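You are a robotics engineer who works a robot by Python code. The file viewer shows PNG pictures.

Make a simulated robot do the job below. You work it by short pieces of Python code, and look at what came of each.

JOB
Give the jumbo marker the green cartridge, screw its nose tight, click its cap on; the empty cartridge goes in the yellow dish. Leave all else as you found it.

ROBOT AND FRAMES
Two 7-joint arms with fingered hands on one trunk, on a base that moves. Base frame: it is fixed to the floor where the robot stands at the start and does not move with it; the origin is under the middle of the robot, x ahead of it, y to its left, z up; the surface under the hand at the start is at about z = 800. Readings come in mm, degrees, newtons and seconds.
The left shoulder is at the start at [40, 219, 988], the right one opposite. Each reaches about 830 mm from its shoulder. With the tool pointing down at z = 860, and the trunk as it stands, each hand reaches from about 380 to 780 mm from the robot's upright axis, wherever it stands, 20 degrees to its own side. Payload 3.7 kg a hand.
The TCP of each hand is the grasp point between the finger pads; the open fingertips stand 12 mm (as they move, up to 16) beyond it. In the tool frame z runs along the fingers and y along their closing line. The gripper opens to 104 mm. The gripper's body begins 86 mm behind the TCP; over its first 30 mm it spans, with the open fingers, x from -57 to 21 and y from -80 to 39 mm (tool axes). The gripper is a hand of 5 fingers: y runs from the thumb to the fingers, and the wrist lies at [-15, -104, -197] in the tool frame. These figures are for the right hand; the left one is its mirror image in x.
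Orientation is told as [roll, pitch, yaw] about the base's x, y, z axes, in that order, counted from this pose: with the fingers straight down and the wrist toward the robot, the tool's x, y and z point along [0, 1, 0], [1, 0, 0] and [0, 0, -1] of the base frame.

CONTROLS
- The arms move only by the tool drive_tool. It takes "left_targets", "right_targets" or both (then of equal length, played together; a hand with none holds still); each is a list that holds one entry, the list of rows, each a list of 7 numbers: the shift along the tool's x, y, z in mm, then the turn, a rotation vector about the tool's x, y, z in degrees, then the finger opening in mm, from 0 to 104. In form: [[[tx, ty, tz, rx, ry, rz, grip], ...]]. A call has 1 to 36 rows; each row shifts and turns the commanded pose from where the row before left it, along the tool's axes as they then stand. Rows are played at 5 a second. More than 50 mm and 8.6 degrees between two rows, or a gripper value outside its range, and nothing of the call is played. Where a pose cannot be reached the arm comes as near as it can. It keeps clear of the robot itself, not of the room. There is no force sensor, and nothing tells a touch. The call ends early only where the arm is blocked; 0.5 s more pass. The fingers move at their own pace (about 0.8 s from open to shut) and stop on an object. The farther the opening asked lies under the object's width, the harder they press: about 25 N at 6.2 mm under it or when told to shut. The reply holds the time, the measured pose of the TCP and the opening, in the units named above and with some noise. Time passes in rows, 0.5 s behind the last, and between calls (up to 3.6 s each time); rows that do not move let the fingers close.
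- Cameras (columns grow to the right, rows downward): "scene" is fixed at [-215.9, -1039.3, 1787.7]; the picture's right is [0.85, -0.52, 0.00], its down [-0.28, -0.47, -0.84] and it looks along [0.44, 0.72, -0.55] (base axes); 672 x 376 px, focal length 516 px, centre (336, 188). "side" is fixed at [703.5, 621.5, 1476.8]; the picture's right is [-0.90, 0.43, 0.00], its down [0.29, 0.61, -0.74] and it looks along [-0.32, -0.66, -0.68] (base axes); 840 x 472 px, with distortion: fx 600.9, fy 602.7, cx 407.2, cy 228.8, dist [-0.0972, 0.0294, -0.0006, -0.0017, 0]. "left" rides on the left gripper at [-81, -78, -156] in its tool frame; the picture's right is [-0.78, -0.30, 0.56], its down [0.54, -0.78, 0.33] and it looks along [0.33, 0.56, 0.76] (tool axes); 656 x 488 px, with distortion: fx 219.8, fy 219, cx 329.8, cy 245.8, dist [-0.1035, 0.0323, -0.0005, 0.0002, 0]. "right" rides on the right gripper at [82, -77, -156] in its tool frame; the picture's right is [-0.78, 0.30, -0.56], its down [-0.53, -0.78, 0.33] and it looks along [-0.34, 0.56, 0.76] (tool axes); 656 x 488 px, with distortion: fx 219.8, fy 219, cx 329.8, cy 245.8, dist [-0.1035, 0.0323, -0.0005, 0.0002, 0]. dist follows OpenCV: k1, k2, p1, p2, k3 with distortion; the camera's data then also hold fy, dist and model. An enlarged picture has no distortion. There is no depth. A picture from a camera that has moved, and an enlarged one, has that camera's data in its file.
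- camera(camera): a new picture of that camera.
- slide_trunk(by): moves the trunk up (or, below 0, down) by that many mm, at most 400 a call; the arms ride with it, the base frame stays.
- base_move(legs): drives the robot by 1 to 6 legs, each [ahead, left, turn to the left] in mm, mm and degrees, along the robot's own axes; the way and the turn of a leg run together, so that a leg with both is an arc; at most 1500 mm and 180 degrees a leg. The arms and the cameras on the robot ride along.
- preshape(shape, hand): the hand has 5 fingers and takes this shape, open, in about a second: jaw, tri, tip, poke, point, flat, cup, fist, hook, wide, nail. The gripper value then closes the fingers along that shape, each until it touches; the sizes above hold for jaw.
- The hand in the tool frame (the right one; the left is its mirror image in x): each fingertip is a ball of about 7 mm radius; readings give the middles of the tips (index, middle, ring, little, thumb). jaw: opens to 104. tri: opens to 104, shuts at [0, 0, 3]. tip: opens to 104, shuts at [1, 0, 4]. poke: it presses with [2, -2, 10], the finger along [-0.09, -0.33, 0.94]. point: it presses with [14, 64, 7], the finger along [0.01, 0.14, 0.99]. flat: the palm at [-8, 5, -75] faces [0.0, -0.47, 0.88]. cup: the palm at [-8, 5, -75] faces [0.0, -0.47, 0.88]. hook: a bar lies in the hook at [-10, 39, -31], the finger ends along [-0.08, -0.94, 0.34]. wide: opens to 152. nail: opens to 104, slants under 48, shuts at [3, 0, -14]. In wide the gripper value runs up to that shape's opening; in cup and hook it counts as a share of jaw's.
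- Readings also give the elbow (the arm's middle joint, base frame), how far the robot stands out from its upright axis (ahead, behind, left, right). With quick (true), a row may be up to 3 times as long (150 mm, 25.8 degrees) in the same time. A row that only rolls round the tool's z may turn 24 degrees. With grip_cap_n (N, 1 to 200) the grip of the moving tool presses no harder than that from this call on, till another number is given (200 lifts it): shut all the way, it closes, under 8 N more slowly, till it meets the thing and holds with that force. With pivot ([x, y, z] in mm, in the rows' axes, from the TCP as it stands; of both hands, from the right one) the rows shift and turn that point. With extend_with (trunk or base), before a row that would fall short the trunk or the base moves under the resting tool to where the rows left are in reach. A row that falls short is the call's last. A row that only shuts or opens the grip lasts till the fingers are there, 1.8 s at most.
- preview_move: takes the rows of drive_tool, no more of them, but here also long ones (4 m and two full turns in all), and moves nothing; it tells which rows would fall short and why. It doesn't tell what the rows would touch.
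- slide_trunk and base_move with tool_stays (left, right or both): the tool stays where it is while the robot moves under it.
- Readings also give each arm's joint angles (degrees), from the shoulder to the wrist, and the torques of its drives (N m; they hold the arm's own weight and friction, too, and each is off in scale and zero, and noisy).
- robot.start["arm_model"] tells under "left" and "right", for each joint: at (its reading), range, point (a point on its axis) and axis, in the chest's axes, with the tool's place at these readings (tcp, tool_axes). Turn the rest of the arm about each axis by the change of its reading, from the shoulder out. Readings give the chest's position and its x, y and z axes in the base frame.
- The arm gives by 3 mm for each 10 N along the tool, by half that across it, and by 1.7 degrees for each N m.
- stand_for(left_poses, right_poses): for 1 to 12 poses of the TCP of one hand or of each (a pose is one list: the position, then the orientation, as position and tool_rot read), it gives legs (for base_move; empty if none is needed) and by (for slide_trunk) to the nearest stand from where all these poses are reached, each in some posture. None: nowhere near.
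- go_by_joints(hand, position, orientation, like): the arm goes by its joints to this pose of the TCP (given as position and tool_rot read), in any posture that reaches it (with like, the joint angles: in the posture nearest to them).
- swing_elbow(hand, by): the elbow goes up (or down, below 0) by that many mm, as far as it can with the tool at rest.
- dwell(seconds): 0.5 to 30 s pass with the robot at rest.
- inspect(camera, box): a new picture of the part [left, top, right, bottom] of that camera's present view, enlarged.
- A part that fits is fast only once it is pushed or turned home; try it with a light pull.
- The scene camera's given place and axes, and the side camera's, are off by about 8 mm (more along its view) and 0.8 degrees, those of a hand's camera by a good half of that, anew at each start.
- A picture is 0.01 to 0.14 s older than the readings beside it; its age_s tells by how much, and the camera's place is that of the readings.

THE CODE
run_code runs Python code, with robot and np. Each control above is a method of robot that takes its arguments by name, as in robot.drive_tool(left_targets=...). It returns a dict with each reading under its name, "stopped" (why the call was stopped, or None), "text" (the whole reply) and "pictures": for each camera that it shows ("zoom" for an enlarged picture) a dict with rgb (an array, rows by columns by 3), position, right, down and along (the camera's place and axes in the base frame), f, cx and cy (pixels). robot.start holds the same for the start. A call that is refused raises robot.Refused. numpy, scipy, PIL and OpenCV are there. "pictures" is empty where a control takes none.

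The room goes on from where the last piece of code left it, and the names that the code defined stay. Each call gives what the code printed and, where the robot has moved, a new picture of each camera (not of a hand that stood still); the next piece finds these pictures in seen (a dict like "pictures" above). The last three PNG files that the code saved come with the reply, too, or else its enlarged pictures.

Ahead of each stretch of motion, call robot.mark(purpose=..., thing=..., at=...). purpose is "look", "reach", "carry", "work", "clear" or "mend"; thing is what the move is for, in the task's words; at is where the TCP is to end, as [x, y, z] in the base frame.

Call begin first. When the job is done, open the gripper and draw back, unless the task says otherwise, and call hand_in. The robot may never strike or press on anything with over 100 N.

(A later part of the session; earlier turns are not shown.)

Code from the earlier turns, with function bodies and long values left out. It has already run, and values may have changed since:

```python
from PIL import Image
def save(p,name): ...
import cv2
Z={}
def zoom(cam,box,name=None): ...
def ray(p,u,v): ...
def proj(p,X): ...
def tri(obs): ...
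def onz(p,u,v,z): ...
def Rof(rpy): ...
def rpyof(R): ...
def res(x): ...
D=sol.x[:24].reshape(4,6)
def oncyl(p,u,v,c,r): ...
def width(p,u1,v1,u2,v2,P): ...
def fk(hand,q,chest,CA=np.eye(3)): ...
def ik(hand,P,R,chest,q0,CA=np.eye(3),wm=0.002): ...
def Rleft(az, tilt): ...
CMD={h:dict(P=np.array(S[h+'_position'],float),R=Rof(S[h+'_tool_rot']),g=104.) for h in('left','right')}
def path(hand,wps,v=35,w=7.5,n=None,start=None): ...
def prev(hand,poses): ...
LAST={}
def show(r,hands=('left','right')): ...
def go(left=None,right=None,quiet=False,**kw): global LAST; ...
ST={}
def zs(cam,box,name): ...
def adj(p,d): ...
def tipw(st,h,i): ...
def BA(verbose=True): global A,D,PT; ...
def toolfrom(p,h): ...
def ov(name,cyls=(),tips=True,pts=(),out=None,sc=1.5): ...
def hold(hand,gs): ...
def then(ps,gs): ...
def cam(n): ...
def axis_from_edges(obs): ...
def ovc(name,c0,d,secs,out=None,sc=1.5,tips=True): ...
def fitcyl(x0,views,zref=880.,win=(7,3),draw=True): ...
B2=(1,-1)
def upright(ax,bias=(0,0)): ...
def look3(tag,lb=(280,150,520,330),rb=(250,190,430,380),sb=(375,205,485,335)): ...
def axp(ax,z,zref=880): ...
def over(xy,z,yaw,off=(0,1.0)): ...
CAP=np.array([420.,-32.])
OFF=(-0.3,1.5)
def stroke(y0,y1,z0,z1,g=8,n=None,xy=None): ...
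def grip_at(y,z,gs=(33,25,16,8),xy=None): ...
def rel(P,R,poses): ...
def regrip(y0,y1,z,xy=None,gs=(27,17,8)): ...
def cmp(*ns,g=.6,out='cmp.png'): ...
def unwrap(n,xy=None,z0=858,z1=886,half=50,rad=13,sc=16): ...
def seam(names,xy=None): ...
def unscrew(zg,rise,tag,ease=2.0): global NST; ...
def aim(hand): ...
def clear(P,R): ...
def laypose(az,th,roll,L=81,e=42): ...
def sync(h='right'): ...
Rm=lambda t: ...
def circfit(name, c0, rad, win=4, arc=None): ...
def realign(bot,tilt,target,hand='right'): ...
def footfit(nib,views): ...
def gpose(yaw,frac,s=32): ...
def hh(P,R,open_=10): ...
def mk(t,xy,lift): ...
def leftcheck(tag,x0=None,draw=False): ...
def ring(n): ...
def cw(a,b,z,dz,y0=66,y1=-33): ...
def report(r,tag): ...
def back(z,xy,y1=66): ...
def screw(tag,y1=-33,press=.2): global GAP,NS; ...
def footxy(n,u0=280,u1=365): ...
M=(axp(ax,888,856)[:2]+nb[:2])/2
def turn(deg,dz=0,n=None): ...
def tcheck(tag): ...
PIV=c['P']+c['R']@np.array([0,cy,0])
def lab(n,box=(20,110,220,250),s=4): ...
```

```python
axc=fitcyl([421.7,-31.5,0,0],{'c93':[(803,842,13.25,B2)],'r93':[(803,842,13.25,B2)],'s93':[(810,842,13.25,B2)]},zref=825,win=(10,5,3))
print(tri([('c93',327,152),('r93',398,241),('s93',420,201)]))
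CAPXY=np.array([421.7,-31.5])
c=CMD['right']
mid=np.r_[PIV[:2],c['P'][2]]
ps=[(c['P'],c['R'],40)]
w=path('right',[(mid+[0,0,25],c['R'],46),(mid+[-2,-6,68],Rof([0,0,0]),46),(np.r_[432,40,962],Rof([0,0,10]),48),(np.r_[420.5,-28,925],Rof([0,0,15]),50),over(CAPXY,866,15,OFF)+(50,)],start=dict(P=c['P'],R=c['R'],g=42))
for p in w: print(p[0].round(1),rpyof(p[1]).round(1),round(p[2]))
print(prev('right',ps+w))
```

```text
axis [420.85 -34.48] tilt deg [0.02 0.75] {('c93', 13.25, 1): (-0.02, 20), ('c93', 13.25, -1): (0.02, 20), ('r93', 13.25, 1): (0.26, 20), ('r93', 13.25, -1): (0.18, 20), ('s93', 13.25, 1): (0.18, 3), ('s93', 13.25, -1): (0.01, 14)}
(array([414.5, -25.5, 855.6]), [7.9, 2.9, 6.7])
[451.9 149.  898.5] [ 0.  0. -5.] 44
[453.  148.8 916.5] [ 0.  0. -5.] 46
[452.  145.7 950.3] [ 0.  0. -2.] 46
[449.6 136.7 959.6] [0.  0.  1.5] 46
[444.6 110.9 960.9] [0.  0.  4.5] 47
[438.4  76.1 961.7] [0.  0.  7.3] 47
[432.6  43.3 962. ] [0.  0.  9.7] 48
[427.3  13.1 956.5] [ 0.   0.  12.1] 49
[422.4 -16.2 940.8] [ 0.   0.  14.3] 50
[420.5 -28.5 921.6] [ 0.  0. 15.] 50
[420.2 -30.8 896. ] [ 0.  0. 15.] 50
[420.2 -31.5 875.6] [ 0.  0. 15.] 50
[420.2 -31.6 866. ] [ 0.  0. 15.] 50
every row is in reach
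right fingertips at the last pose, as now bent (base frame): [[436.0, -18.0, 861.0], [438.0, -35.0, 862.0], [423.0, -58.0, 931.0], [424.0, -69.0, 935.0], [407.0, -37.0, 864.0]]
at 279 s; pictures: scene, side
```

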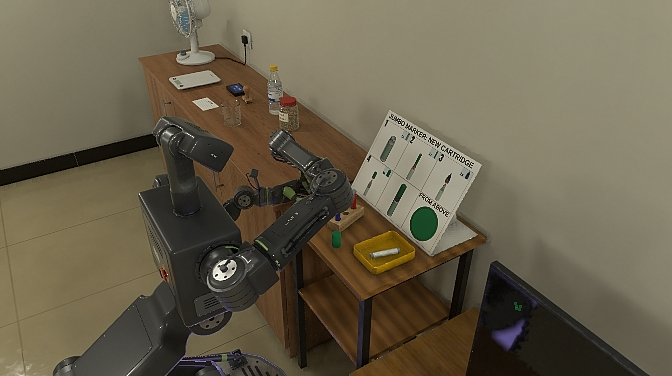

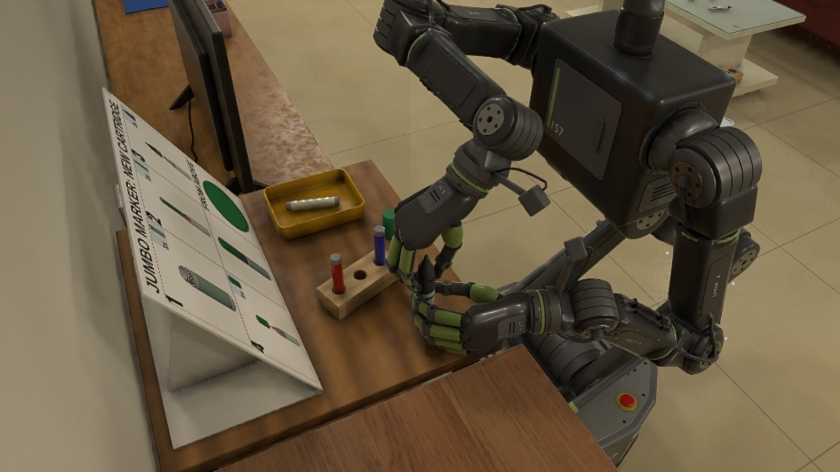

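```python
CAPXY=np.array([421.3,-33.])
w=path('right',[(mid+[0,0,25],c['R'],46),(mid+[-2,-5,68],Rof([0,0,0]),46),(np.r_[432,40,962],Rof([0,0,10]),48),(np.r_[420.5,-29,925],Rof([0,0,15]),50),over(CAPXY,866,15,OFF)+(50,)],start=dict(P=c['P'],R=c['R'],g=42))
robot.mark(purpose='reach',thing='marker cap',at=[420,-33,831])
go(right=hold('right',[30,42])+w)
zs('right',[240,240,400,360],'r94');zs('side',[350,180,430,260],'s94'); zs('scene',[315,215,360,260],'c94');zs('left',[320,200,440,300],'l94');print(ring('l94'))
axc=fitcyl([*CAPXY,0,0],{'c94':[(803,842,13.25,B2)],'r94':[(803,842,13.25,B2)],'s94':[(810,842,13.25,B2)]},zref=825,win=(12,5,3))
ov('r94',[((*axc[:2],846.4),13.25),((*axc[:2],800.5),13.25)],sc=1)
```

```text
t 283.6 stopped None
right [417.7, -34.3, 866.8] [-0.3, 0.2, 14.7] w 49.1 | cmd [419.8 -33.1 866. ] [ 0.  0. 15.] 50.0
   tips [[9.6, 32.5, 4.3], [-8.2, 32.3, 4.0], [-24.6, -7.0, -55.2], [-36.1, -8.2, -61.9], [0.3, -33.0, 3.4]]
   q [104.9, 31.4, -89.6, 123.5, -111.2, 82.5, -100.1] tq [10.4, -0.32, 6.31, -1.71, -0.43, -0.22, 0.1]
chest [0.8, -0.5, 988.0]
(np.float64(104.3), np.float64(411.4), 3816)
axis [422.08 -32.04] tilt deg [-0.04  0.26] {('c94', 13.25, 1): (0.27, 19), ('c94', 13.25, -1): (-0.17, 19), ('r94', 13.25, 1): (0.12, 20), ('r94', 13.25, -1): (0.19, 20), ('s94', 13.25, 1): (0.33, 17), ('s94', 13.25, -1): (-0.2, 10)}
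at 284 s; pictures: scene, right, side, c94.png, l94.png, r94_ov.png
```

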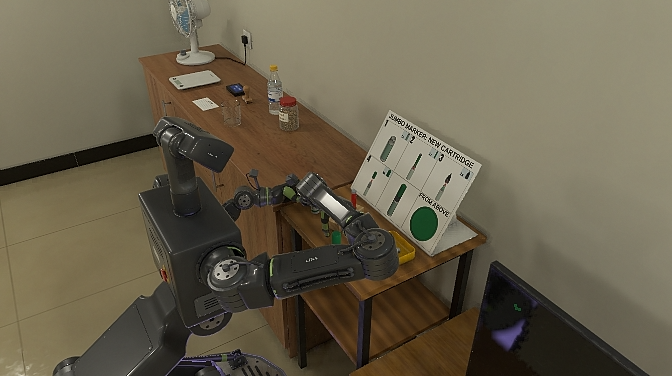

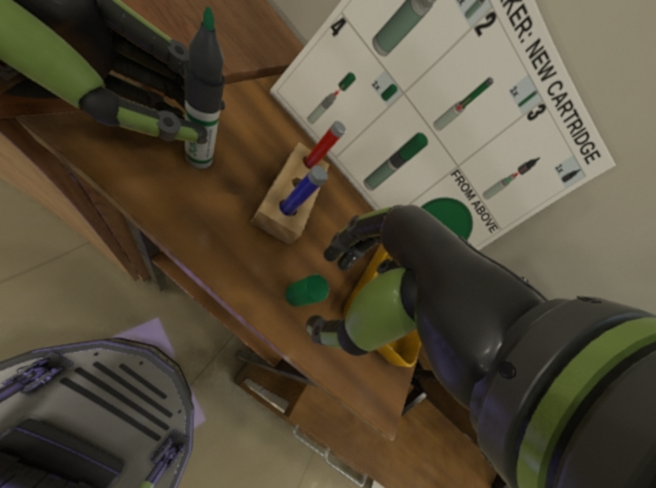

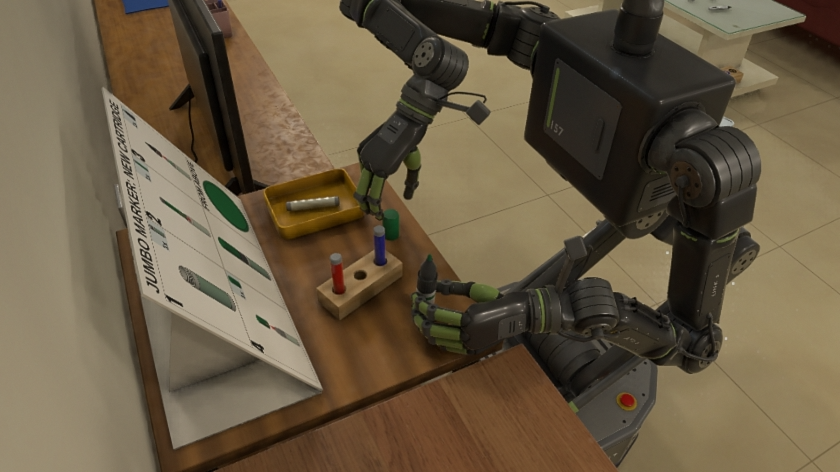

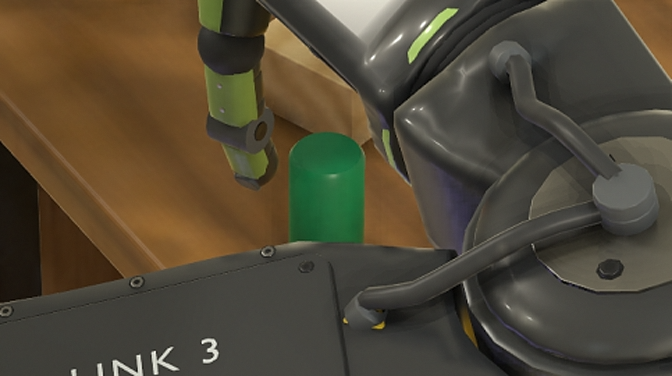

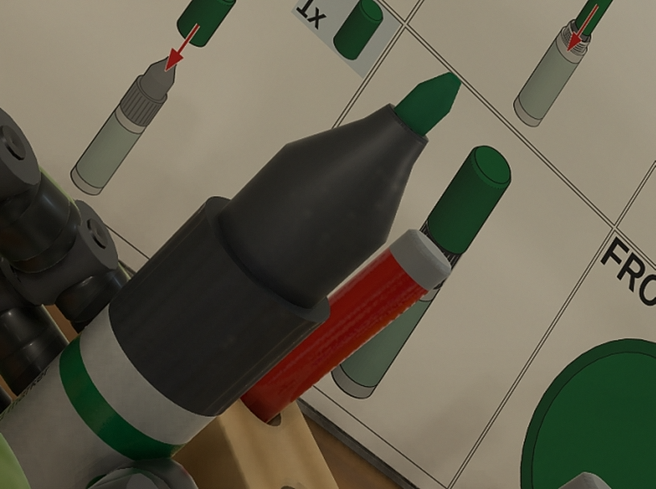

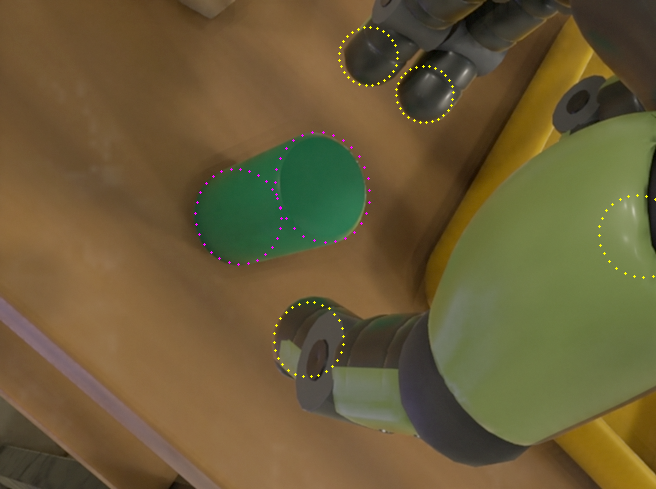

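```python
zs('right',[140,0,280,180],'r95');zs('side',[385,235,475,335],'s95');zs('left',[290,190,450,340],'l95')
axm=fitcyl([*M,0,0],{'l95':[(850,871,13,B2),(874,895,13,B2)],'r95':[(804,842,13,B2),(862,895,13,B2)],'s95':[(862,895,13,B2)]},zref=856,win=(12,5,3))
print(M,axp(axm,800.5,856),axp(axm,936.4,856));sync('right');print(LAST['left_fingertips'],LAST['left_width'])
```

```text
axis [451.28 149.37] tilt deg [-1.17  2.97] {('l95', 13, -1): (0.07, 21), ('l95', 13, 1): (0.1, 18), ('r95', 13, 1): (0.08, 35), ('r95', 13, -1): (0.16, 33), ('s95', 13, 1): (-0.07, 17), ('s95', 13, -1): (0.14, 15)}
[452.88249462 147.56821105] [452.4102972  146.49833599 800.5       ] [449.63484436 153.53390552 936.4       ]
aim [419.34 -33.39 865.12] tracked [419.77 -33.1  866.  ] read [417.7, -34.3, 866.8]
[[-6.4, 19.6, 2.7], [11.7, 17.7, 3.4], [27.2, 16.9, 0.1], [42.6, 16.9, -13.0], [-0.9, -14.4, 1.2]] 23.0
at 284 s; pictures: scene, side, r95.png, s95.png, l95.png
```

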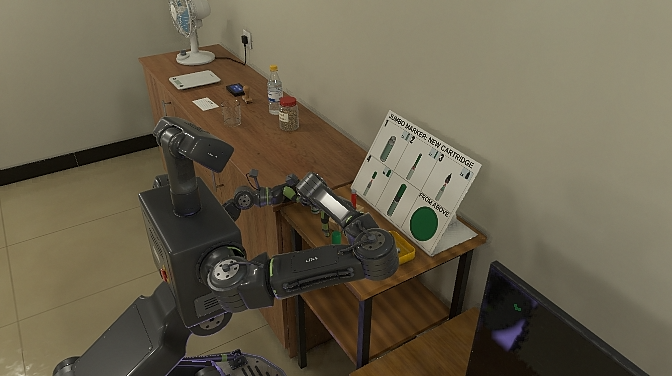

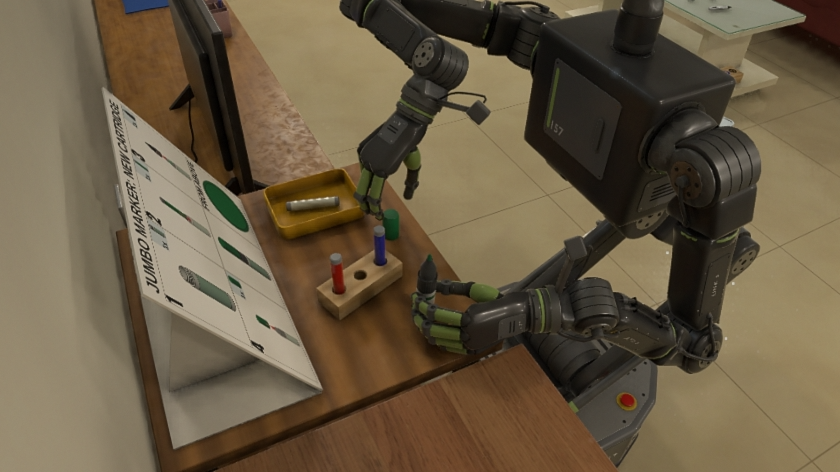

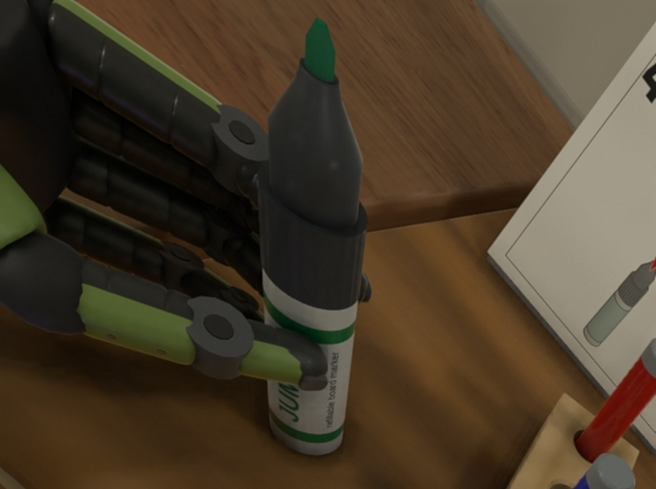

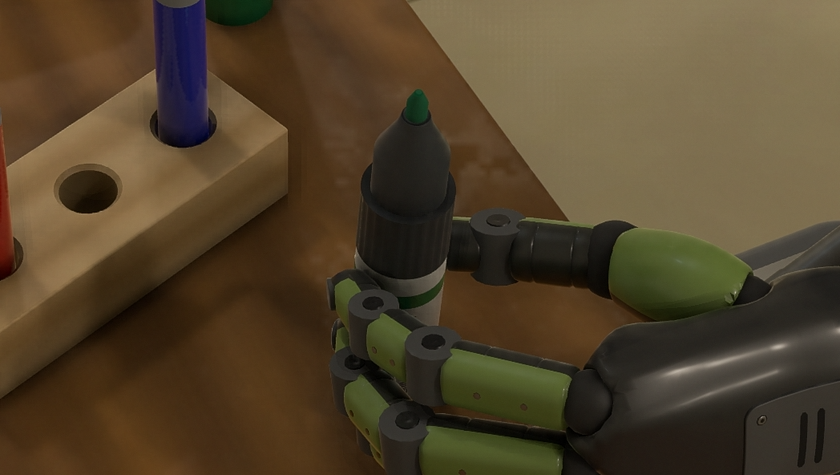

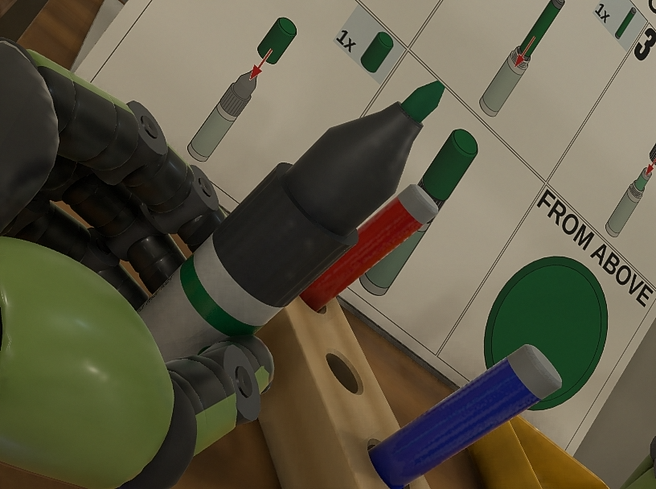

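```python
for n in('r94','r95'):
    Pt,Rt=toolfrom(Z[n],'right');print(n,Pt.round(1),rpyof(Rt).round(2),(Rt.T@(axp(axc,831,825)-Pt)).round(1))
print(D)
Pl_,Rl_=toolfrom(Z['l95'],'left');print('axis in left tool',(Rl_.T@(axp(axm,856,856)-Pl_)).round(1),Rl_.T@np.array([axm[2],axm[3],1]))
bot=axp(axm,801.2,856)
PL,RL=realign(bot,np.degrees(axm[2:]),[bot[0],bot[1],800.4],hand='left');print(PL,rpyof(RL))
print(prev('left',[(PL,RL,10)]))
zs('left',[320,200,440,300],'l96');print(ring('l96'))
```

```text
r94 [416.6 -33.6 866.7] [-0.13  0.18 14.74] [ 0.2  5.8 35.7]
r95 [416.6 -33.6 866.7] [-0.13  0.18 14.74] [ 0.2  5.8 35.7]
[[-3.50214473  3.18167102 -2.53426743 -0.32340469 -0.01696318 -0.32319553]
 [ 4.11798682 -2.83271132 -5.22719895 -0.3129692   0.48869842 -0.35158007]
 [-1.55715453  3.13669475  7.60986478  0.80352107 -0.30898183  0.17443605]
 [-1.25362141 -2.10732627  0.32738258 -0.03232046 -0.26551695 -0.20227139]]
axis in left tool [ 0.5  0.4 -1.5] [-0.97764568  0.10991492 -0.1876829 ]
[452.04696729 146.62246763 854.91205347] [-79.26332076  -6.17827012  29.61203608]
every row is in reach
left fingertips at the last pose, as now bent (base frame): [[470.0, 152.0, 862.0], [469.0, 155.0, 844.0], [467.0, 160.0, 830.0], [460.0, 175.0, 817.0], [440.0, 137.0, 854.0]]
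(np.float64(104.2), np.float64(411.4), 3813)
at 284 s; pictures: scene, side, l96.png
```

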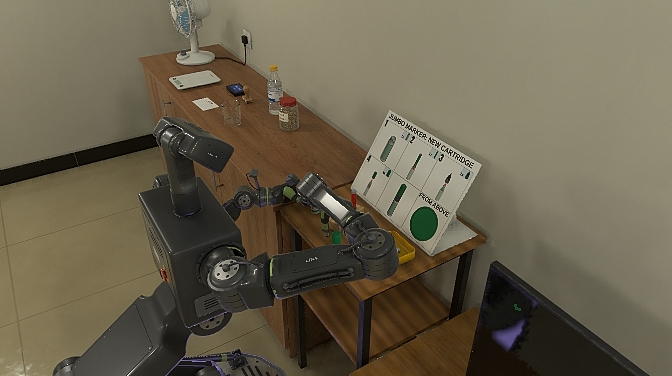

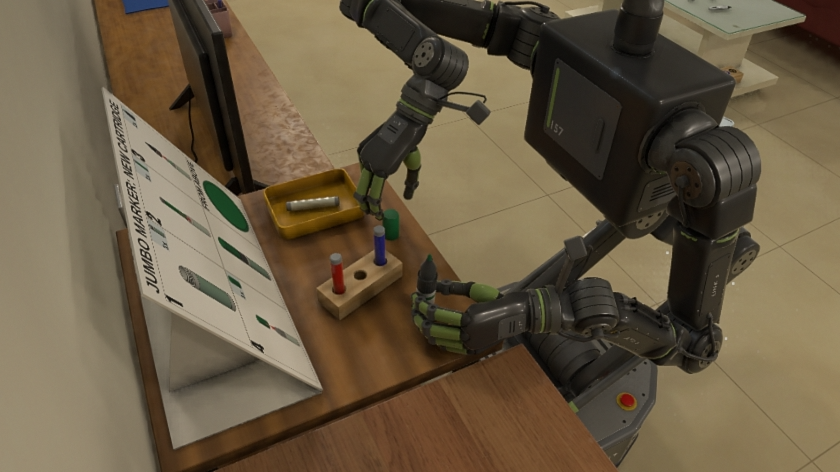

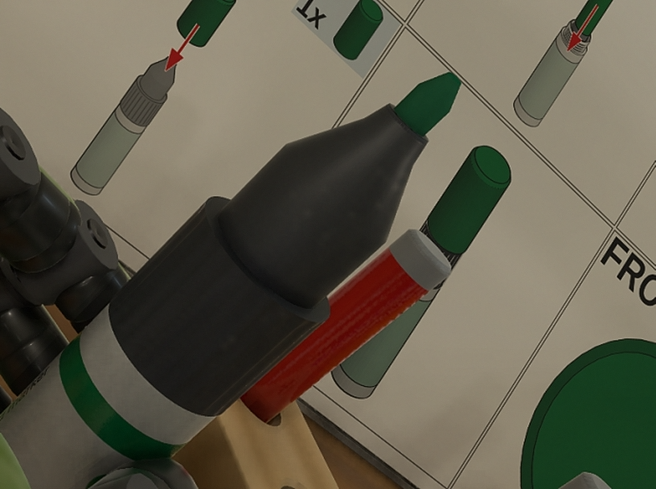

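```python
c=CMD['right'];Pg=c['P']+c['R']@np.array([0.7,3.5,0]);Pg[2]=831
w=path('right',[(Pg+[0,0,20],c['R'],48),(Pg,c['R'],42)],v=14)
w+=[(Pg,c['R'],g) for g in(34,27,18,8)]
lw=path('left',[(PL,RL,10)],n=4)
go(right=w,left=lw)
zs('right',[240,230,400,355],'r97');zs('side',[350,180,430,260],'s97');zs('left',[320,200,440,300],'l97');print(ring('l97'))
zs('right',[110,0,250,180],'r98');zs('side',[385,235,475,335],'s98');zs('left',[290,190,450,340],'l98')
axm=fitcyl([452.4,146.5,0,0],{'l98':[(850,871,13,B2),(874,895,13,B2)],'r98':[(804,842,13,B2),(862,895,13,B2)],'s98':[(862,895,13,B2)]},zref=856,win=(12,5,3))
cmp('r97','s97',out='c1.png')
```

```text
t 286.6 stopped None
left [452.0, 145.3, 855.1] [-79.3, -6.3, 29.7] w 23.0 | cmd [452.  146.6 854.9] [-79.3  -6.2  29.6] 10.0
   tips [[-4.6, 18.7, 3.2], [11.7, 17.7, 3.4], [27.2, 16.9, 0.1], [42.6, 16.9, -13.0], [-0.9, -14.4, 1.2]]
   q [-4.1, 13.8, 4.5, 138.1, 35.7, -49.2, 66.7] tq [3.15, 3.25, 0.27, 6.72, 0.13, 0.4, -0.07]
right [423.5, -32.2, 831.8] [-0.3, 0.1, 14.7] w 21.7 | cmd [422.5 -31.8 831. ] [ 0.  0. 15.] 8
   tips [[8.3, 19.3, 2.6], [-9.2, 17.5, 2.9], [-24.8, -6.8, -62.3], [-35.7, -7.1, -67.9], [1.0, -14.3, 1.9]]
   q [102.1, 30.9, -93.7, 123.6, -116.6, 79.9, -98.2] tq [10.42, 0.15, 5.84, -0.97, -0.38, -0.25, 0.18]
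chest [0.6, -0.6, 986.5]
(np.float64(104.0), np.float64(412.1), 3609)
axis [452.41 147.04] tilt deg [0.04 0.47] {('l98', 13, -1): (0.02, 22), ('l98', 13, 1): (0.08, 19), ('r98', 13, 1): (0.04, 34), ('r98', 13, -1): (0.3, 23), ('s98', 13, 1): (-0.31, 17), ('s98', 13, -1): (0.17, 16)}
at 287 s; pictures: scene, right, left, side, s98.png, l98.png, c1.png
```

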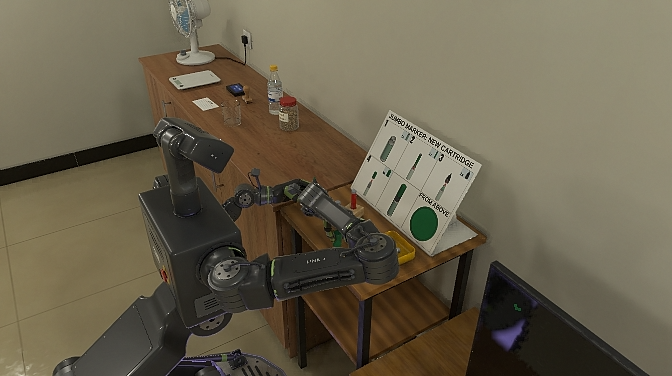

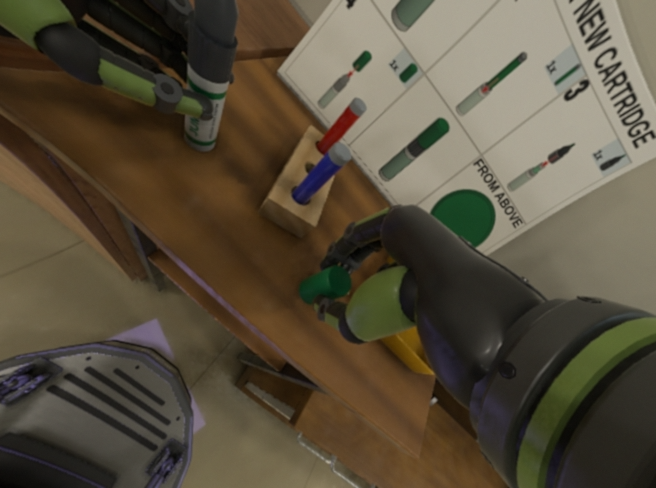

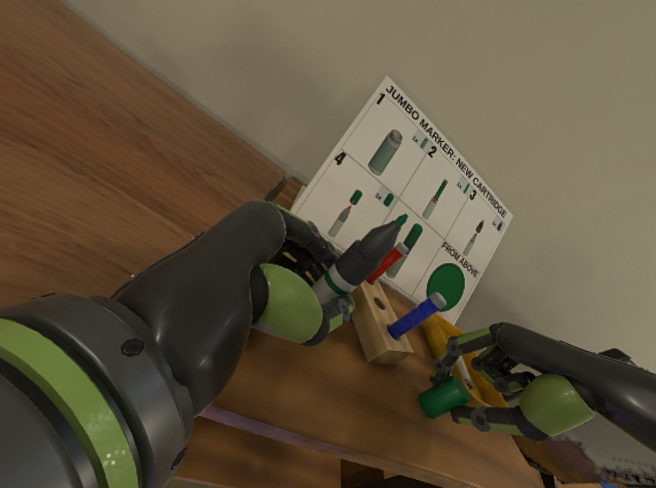

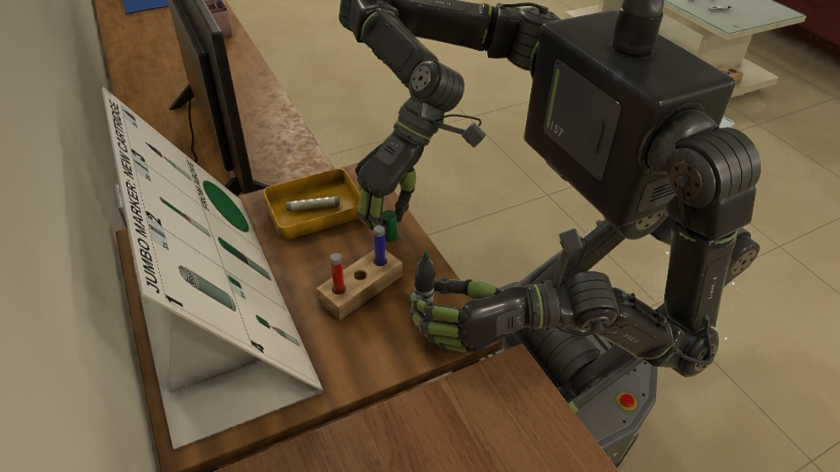

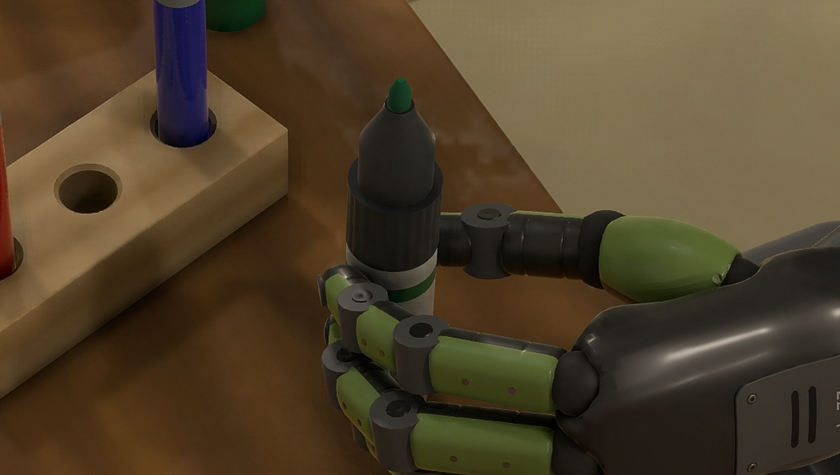

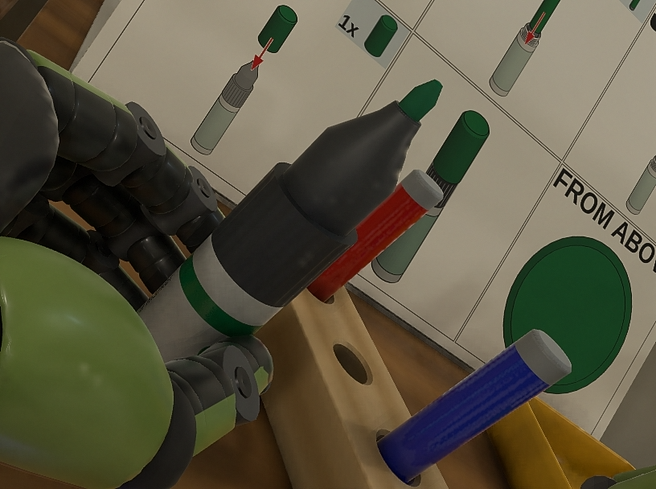

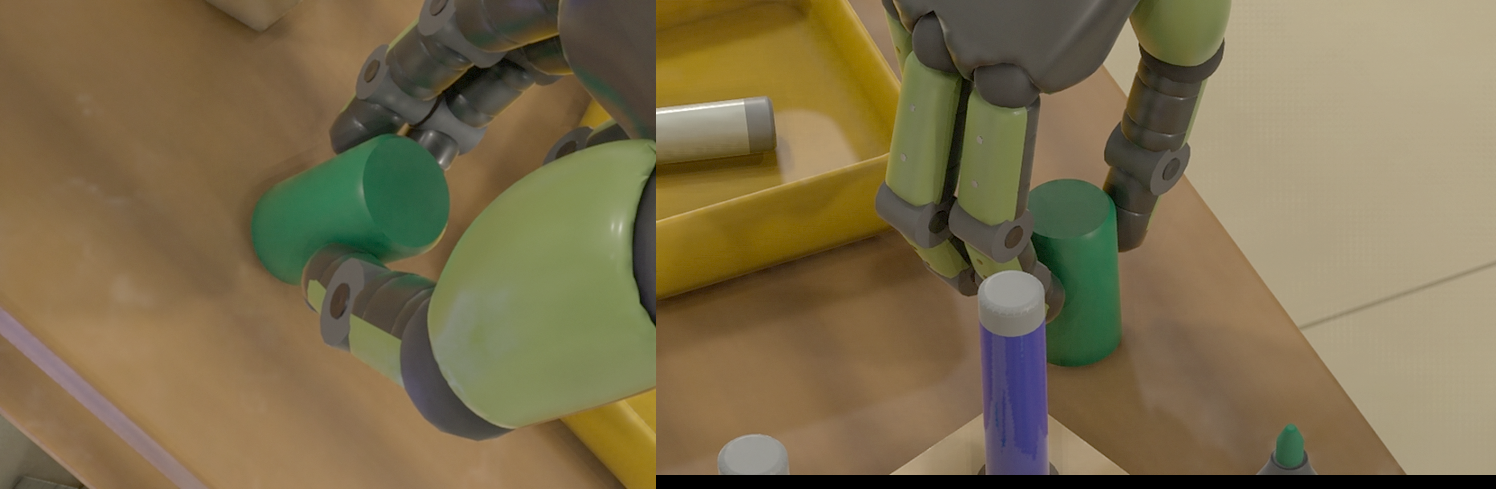

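```python
M=axp(axm,930,856)[:2];print(M)
c=CMD['right'];Pe,Re=over(M,977,5,(-0.3,2.0))
robot.mark(purpose='carry',thing='marker cap',at=[float(Pe[0]),float(Pe[1]),930])
w=path('right',[(c['P']+[0,0,40],c['R'],8),(np.r_[425,-10,935],Rof([0,0,13]),8),(np.r_[438,70,980],Rof([0,0,9]),8),(Pe+[-2,-12,6],Re,8),(Pe,Re,8)],v=32)
print([p[0].round(0).tolist() for p in w])
go(right=w)
zs('right',[240,230,400,355],'r99');zs('side',[385,205,475,305],'s99');zs('left',[350,140,490,280],'l99');zs('scene',[290,150,345,210],'c99')
cmp('r99','l99',out='c1.png');cmp('s99','c99',out='c2.png')
```

```text
[452.46586183 147.64237736]
[[423.0, -32.0, 839.0], [423.0, -32.0, 858.0], [423.0, -30.0, 887.0], [424.0, -21.0, 915.0], [425.0, -8.0, 938.0], [428.0, 12.0, 956.0], [433.0, 39.0, 971.0], [437.0, 67.0, 980.0], [442.0, 94.0, 982.0], [446.0, 123.0, 983.0], [449.0, 141.0, 982.0], [450.0, 148.0, 977.0]]
t 289.5 stopped None
right [451.7, 150.0, 975.2] [-0.1, -0.1, 5.0] w 21.4 | cmd [450.4 147.8 977. ] [0. 0. 5.] 8.0
   tips [[8.3, 19.3, 2.6], [-9.4, 17.2, 3.6], [-25.7, -5.2, -64.7], [-36.6, -5.4, -69.7], [-0.5, -13.8, 1.8]]
   q [120.1, -6.1, -88.8, 78.7, -96.8, 87.6, -99.3] tq [10.22, 6.22, 5.93, -2.88, -0.6, -0.29, 0.12]
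chest [-0.0, 0.4, 986.7]
at 289 s; pictures: scene, right, side, c99.png, c1.png, c2.png
```

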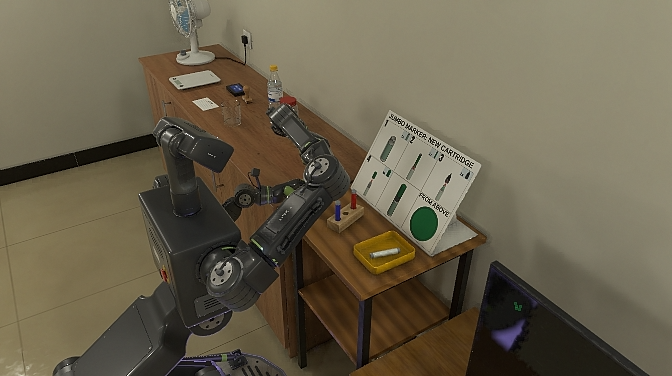

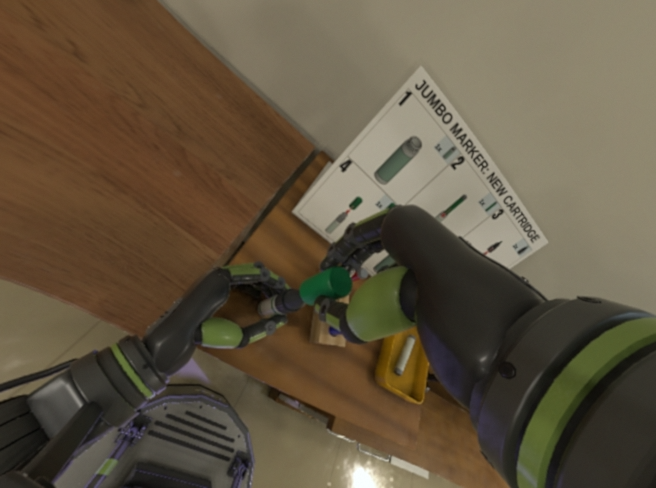

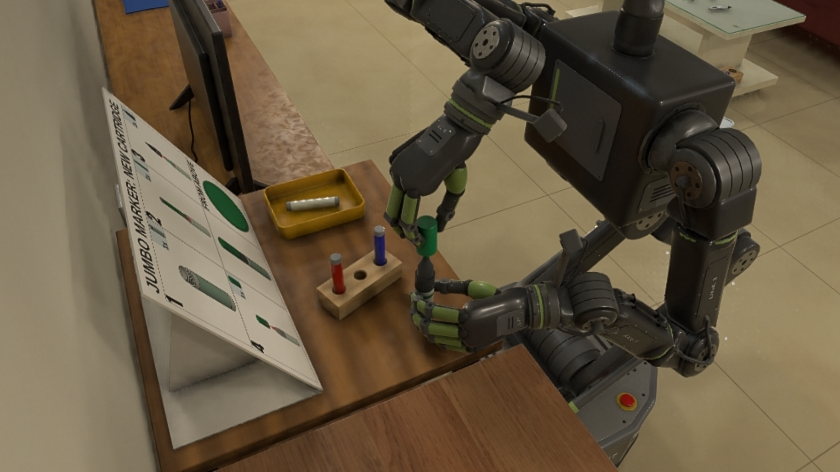

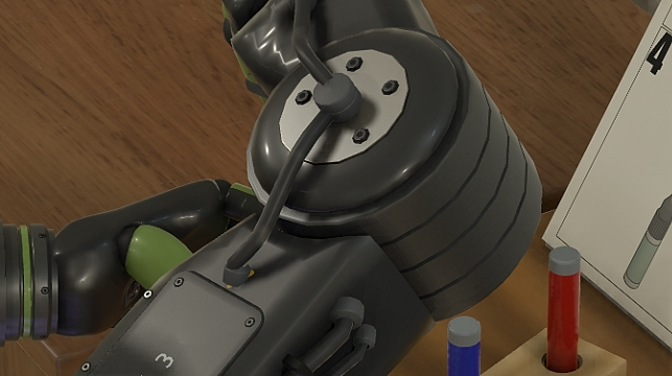

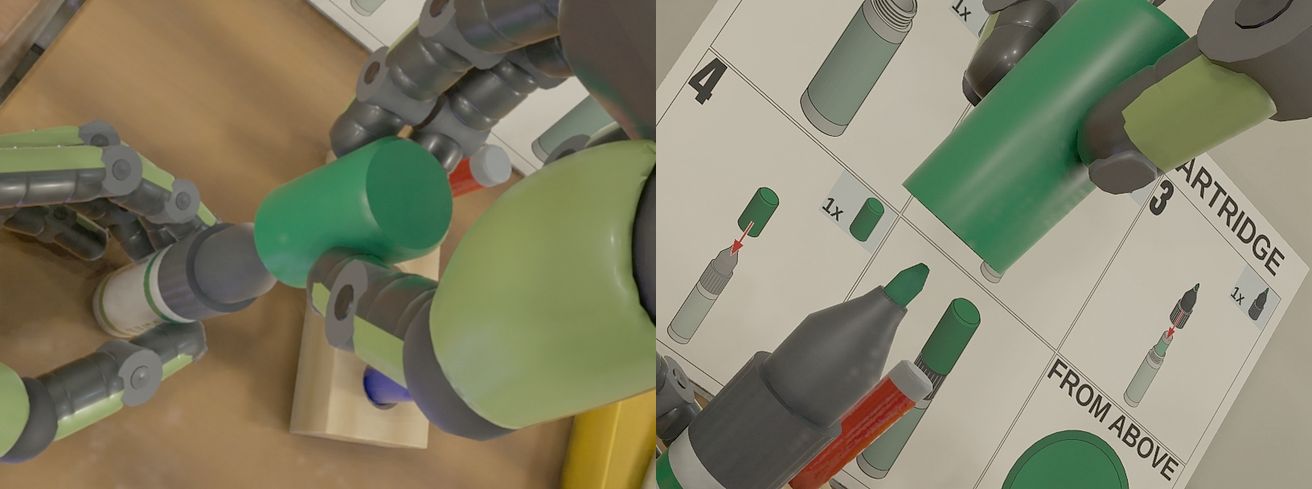

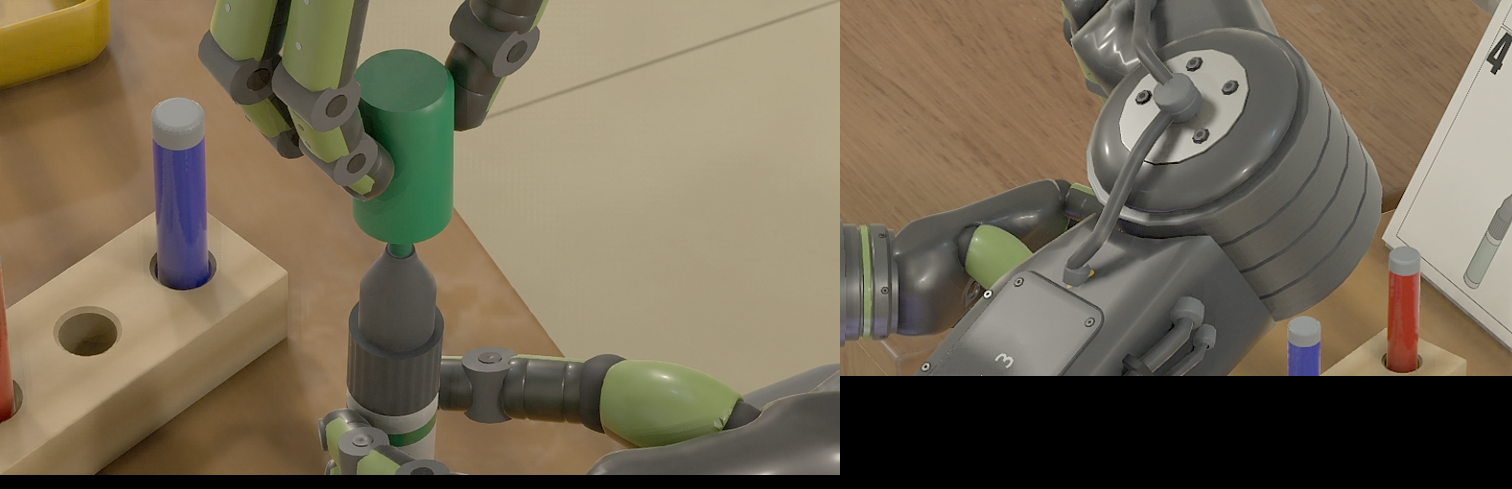

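```python
zs('left',[290,120,490,330],'l100')
axm=fitcyl([452.4,147.3,0,0],{'l100':[(850,871,13,B2),(874,895,13,B2),(899,909,10.5,B2)],'r99':[(804,895,13,B2)],'s99':[(862,895,13,B2),(899,909,10.5,B2)]},zref=896,win=(8,4,3),draw=False)
axc=fitcyl([452.4,147.6,0,0],{'l100':[(947,985,13.25,B2)],'r99':[(948,988,13.25,B2)],'s99':[(948,988,13.25,B2)]},zref=946,win=(12,5,3))
d=[axc[2],axc[3],1]
ovc('l99',axp(axc,946,946),d,[(0,13.25),(46,13.25)],sc=1.5,tips=False);ovc('s99',axp(axc,946,946),d,[(0,13.25),(46,13.25)],sc=1.2,tips=False)
print(axp(axm,936.4,896))
```

```text
axis [452.67 147.93] tilt deg [-0.23  0.92] {('l100', 13, -1): (0.16, 22), ('l100', 13, 1): (0.02, 21), ('l100', 10.5, -1): (-0.01, 6), ('l100', 10.5, 1): (0.83, 3), ('r99', 13, 1): (0.07, 33), ('r99', 13, -1): (-0.01, 43), ('s99', 13, 1): (0.03, 17), ('s99', 13, -1): (0.13, 16), ('s99', 10.5, 1): (0.04, 6), ('s99', 10.5, -1): (0.17, 5)}
axis [453.41 150.34] tilt deg [ 1.45 -0.58] {('l100', 13.25, 1): (0.07, 13), ('l100', 13.25, -1): (0.21, 20), ('r99', 13.25, 1): (0.03, 12), ('r99', 13.25, -1): (-0.05, 21), ('s99', 13.25, 1): (-0.03, 21), ('s99', 13.25, -1): (0.37, 11)}
[452.50731718 148.57875119 936.4       ]
at 289 s; pictures: l100.png, l99_ov.png, s99_ov.png
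```

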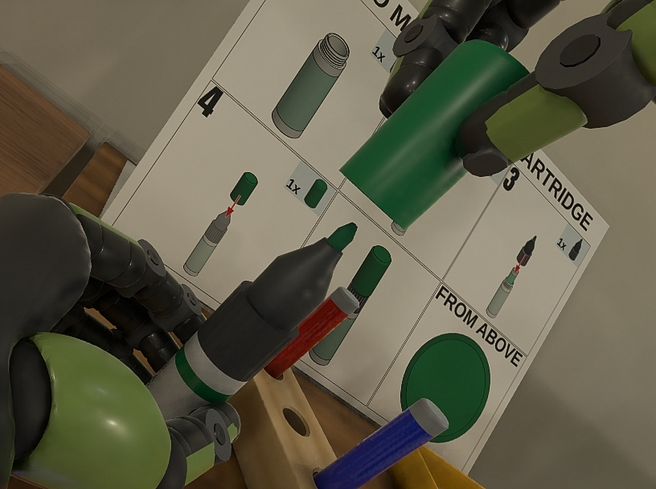

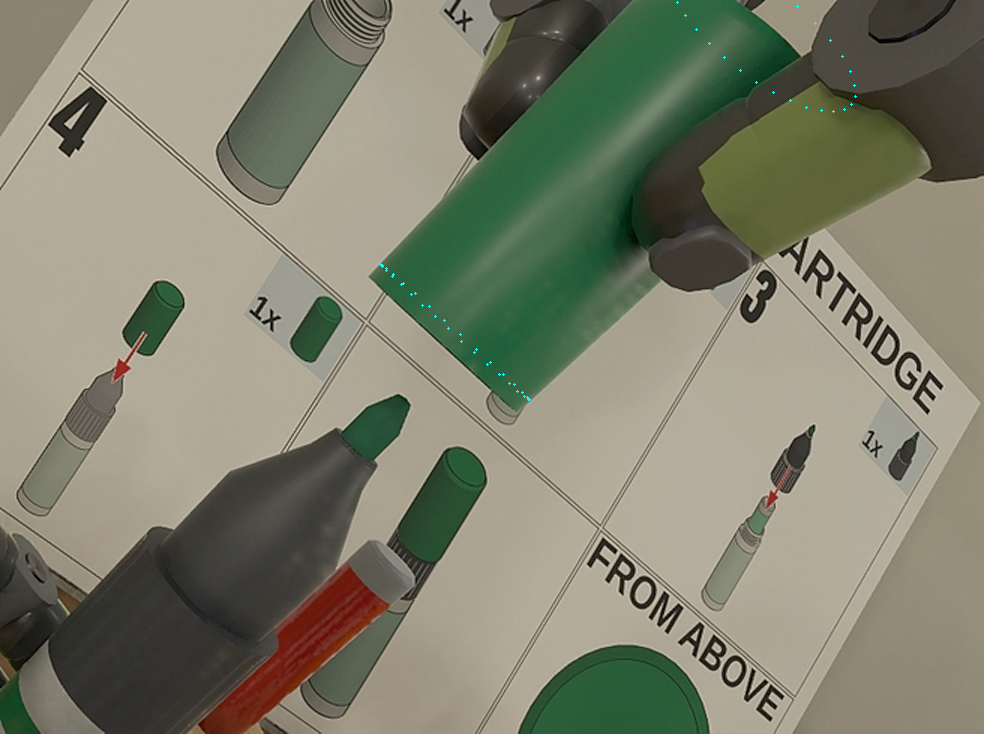

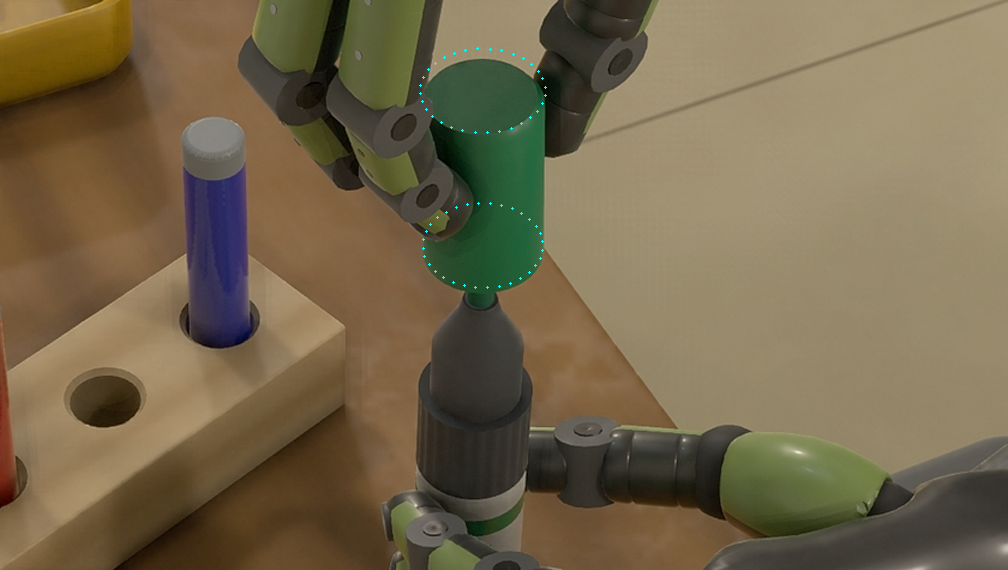

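```python
bot=axp(axc,944.3,946)
P1,R1=realign(bot,(1.55,-1.2),[452.6,148.2,919])
w=path('right',[(P1+[0,0,18],R1,8),(P1,R1,8)],v=9)
go(right=w)
zs('right',[240,230,400,355],'r101');zs('side',[385,220,475,320],'s101');zs('left',[300,150,480,320],'l101')
axm=fitcyl([452.4,147.3,0,0],{'l101':[(850,871,13,B2),(874,895,13,B2),(899,909,10.5,B2)],'r101':[(804,890,13,B2)],'s101':[(862,895,13,B2),(899,905,10.5,B2)]},zref=896,win=(8,4,3),draw=False)
axc=fitcyl([452.6,148.2,0,0],{'l101':[(921,960,13.25,B2)],'r101':[(923,962,13.25,B2)],'s101':[(923,962,13.25,B2)]},zref=919,win=(10,5,3))
d=[axc[2],axc[3],1]
ovc('l101',axp(axc,919,919),d,[(0,13.25),(46,13.25)],sc=1.5,tips=False)
```

```text
t 291.0 stopped None
right [449.6, 146.9, 950.3] [-1.4, -1.4, 5.0] w 21.4 | cmd [448.8 146.3 951.7] [-1.3 -1.4  5. ] 8.0
   tips [[8.3, 19.3, 2.6], [-9.4, 17.2, 3.6], [-25.7, -5.2, -64.7], [-36.6, -5.4, -69.7], [-0.5, -13.8, 1.8]]
   q [118.9, -6.1, -91.1, 82.4, -99.3, 86.6, -96.0] tq [10.47, 4.51, 5.8, -3.49, -0.54, -0.14, 0.11]
chest [-0.1, 0.3, 986.7]
axis [452.67 148.48] tilt deg [-0.55  0.9 ] {('l101', 13, -1): (-0.08, 22), ('l101', 13, 1): (0.28, 19), ('l101', 10.5, 1): (0.14, 6), ('l101', 10.5, -1): (-0.01, 6), ('r101', 13, 1): (-0.15, 31), ('r101', 13, -1): (0.09, 39), ('s101', 13, 1): (0.07, 16), ('s101', 13, -1): (0.06, 17), ('s101', 10.5, 1): (0.14, 4), ('s101', 10.5, -1): (0.2, 3)}
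axis [452.78 147.48] tilt deg [0.18 1.  ] {('l101', 13.25, 1): (0.39, 17), ('l101', 13.25, -1): (-0.09, 20), ('r101', 13.25, 1): (0.05, 10), ('r101', 13.25, -1): (0.26, 20), ('s101', 13.25, 1): (0.03, 20), ('s101', 13.25, -1): (0.08, 14)}
at 291 s; pictures: scene, right, side, s101.png, l101.png, l101_ov.png
```

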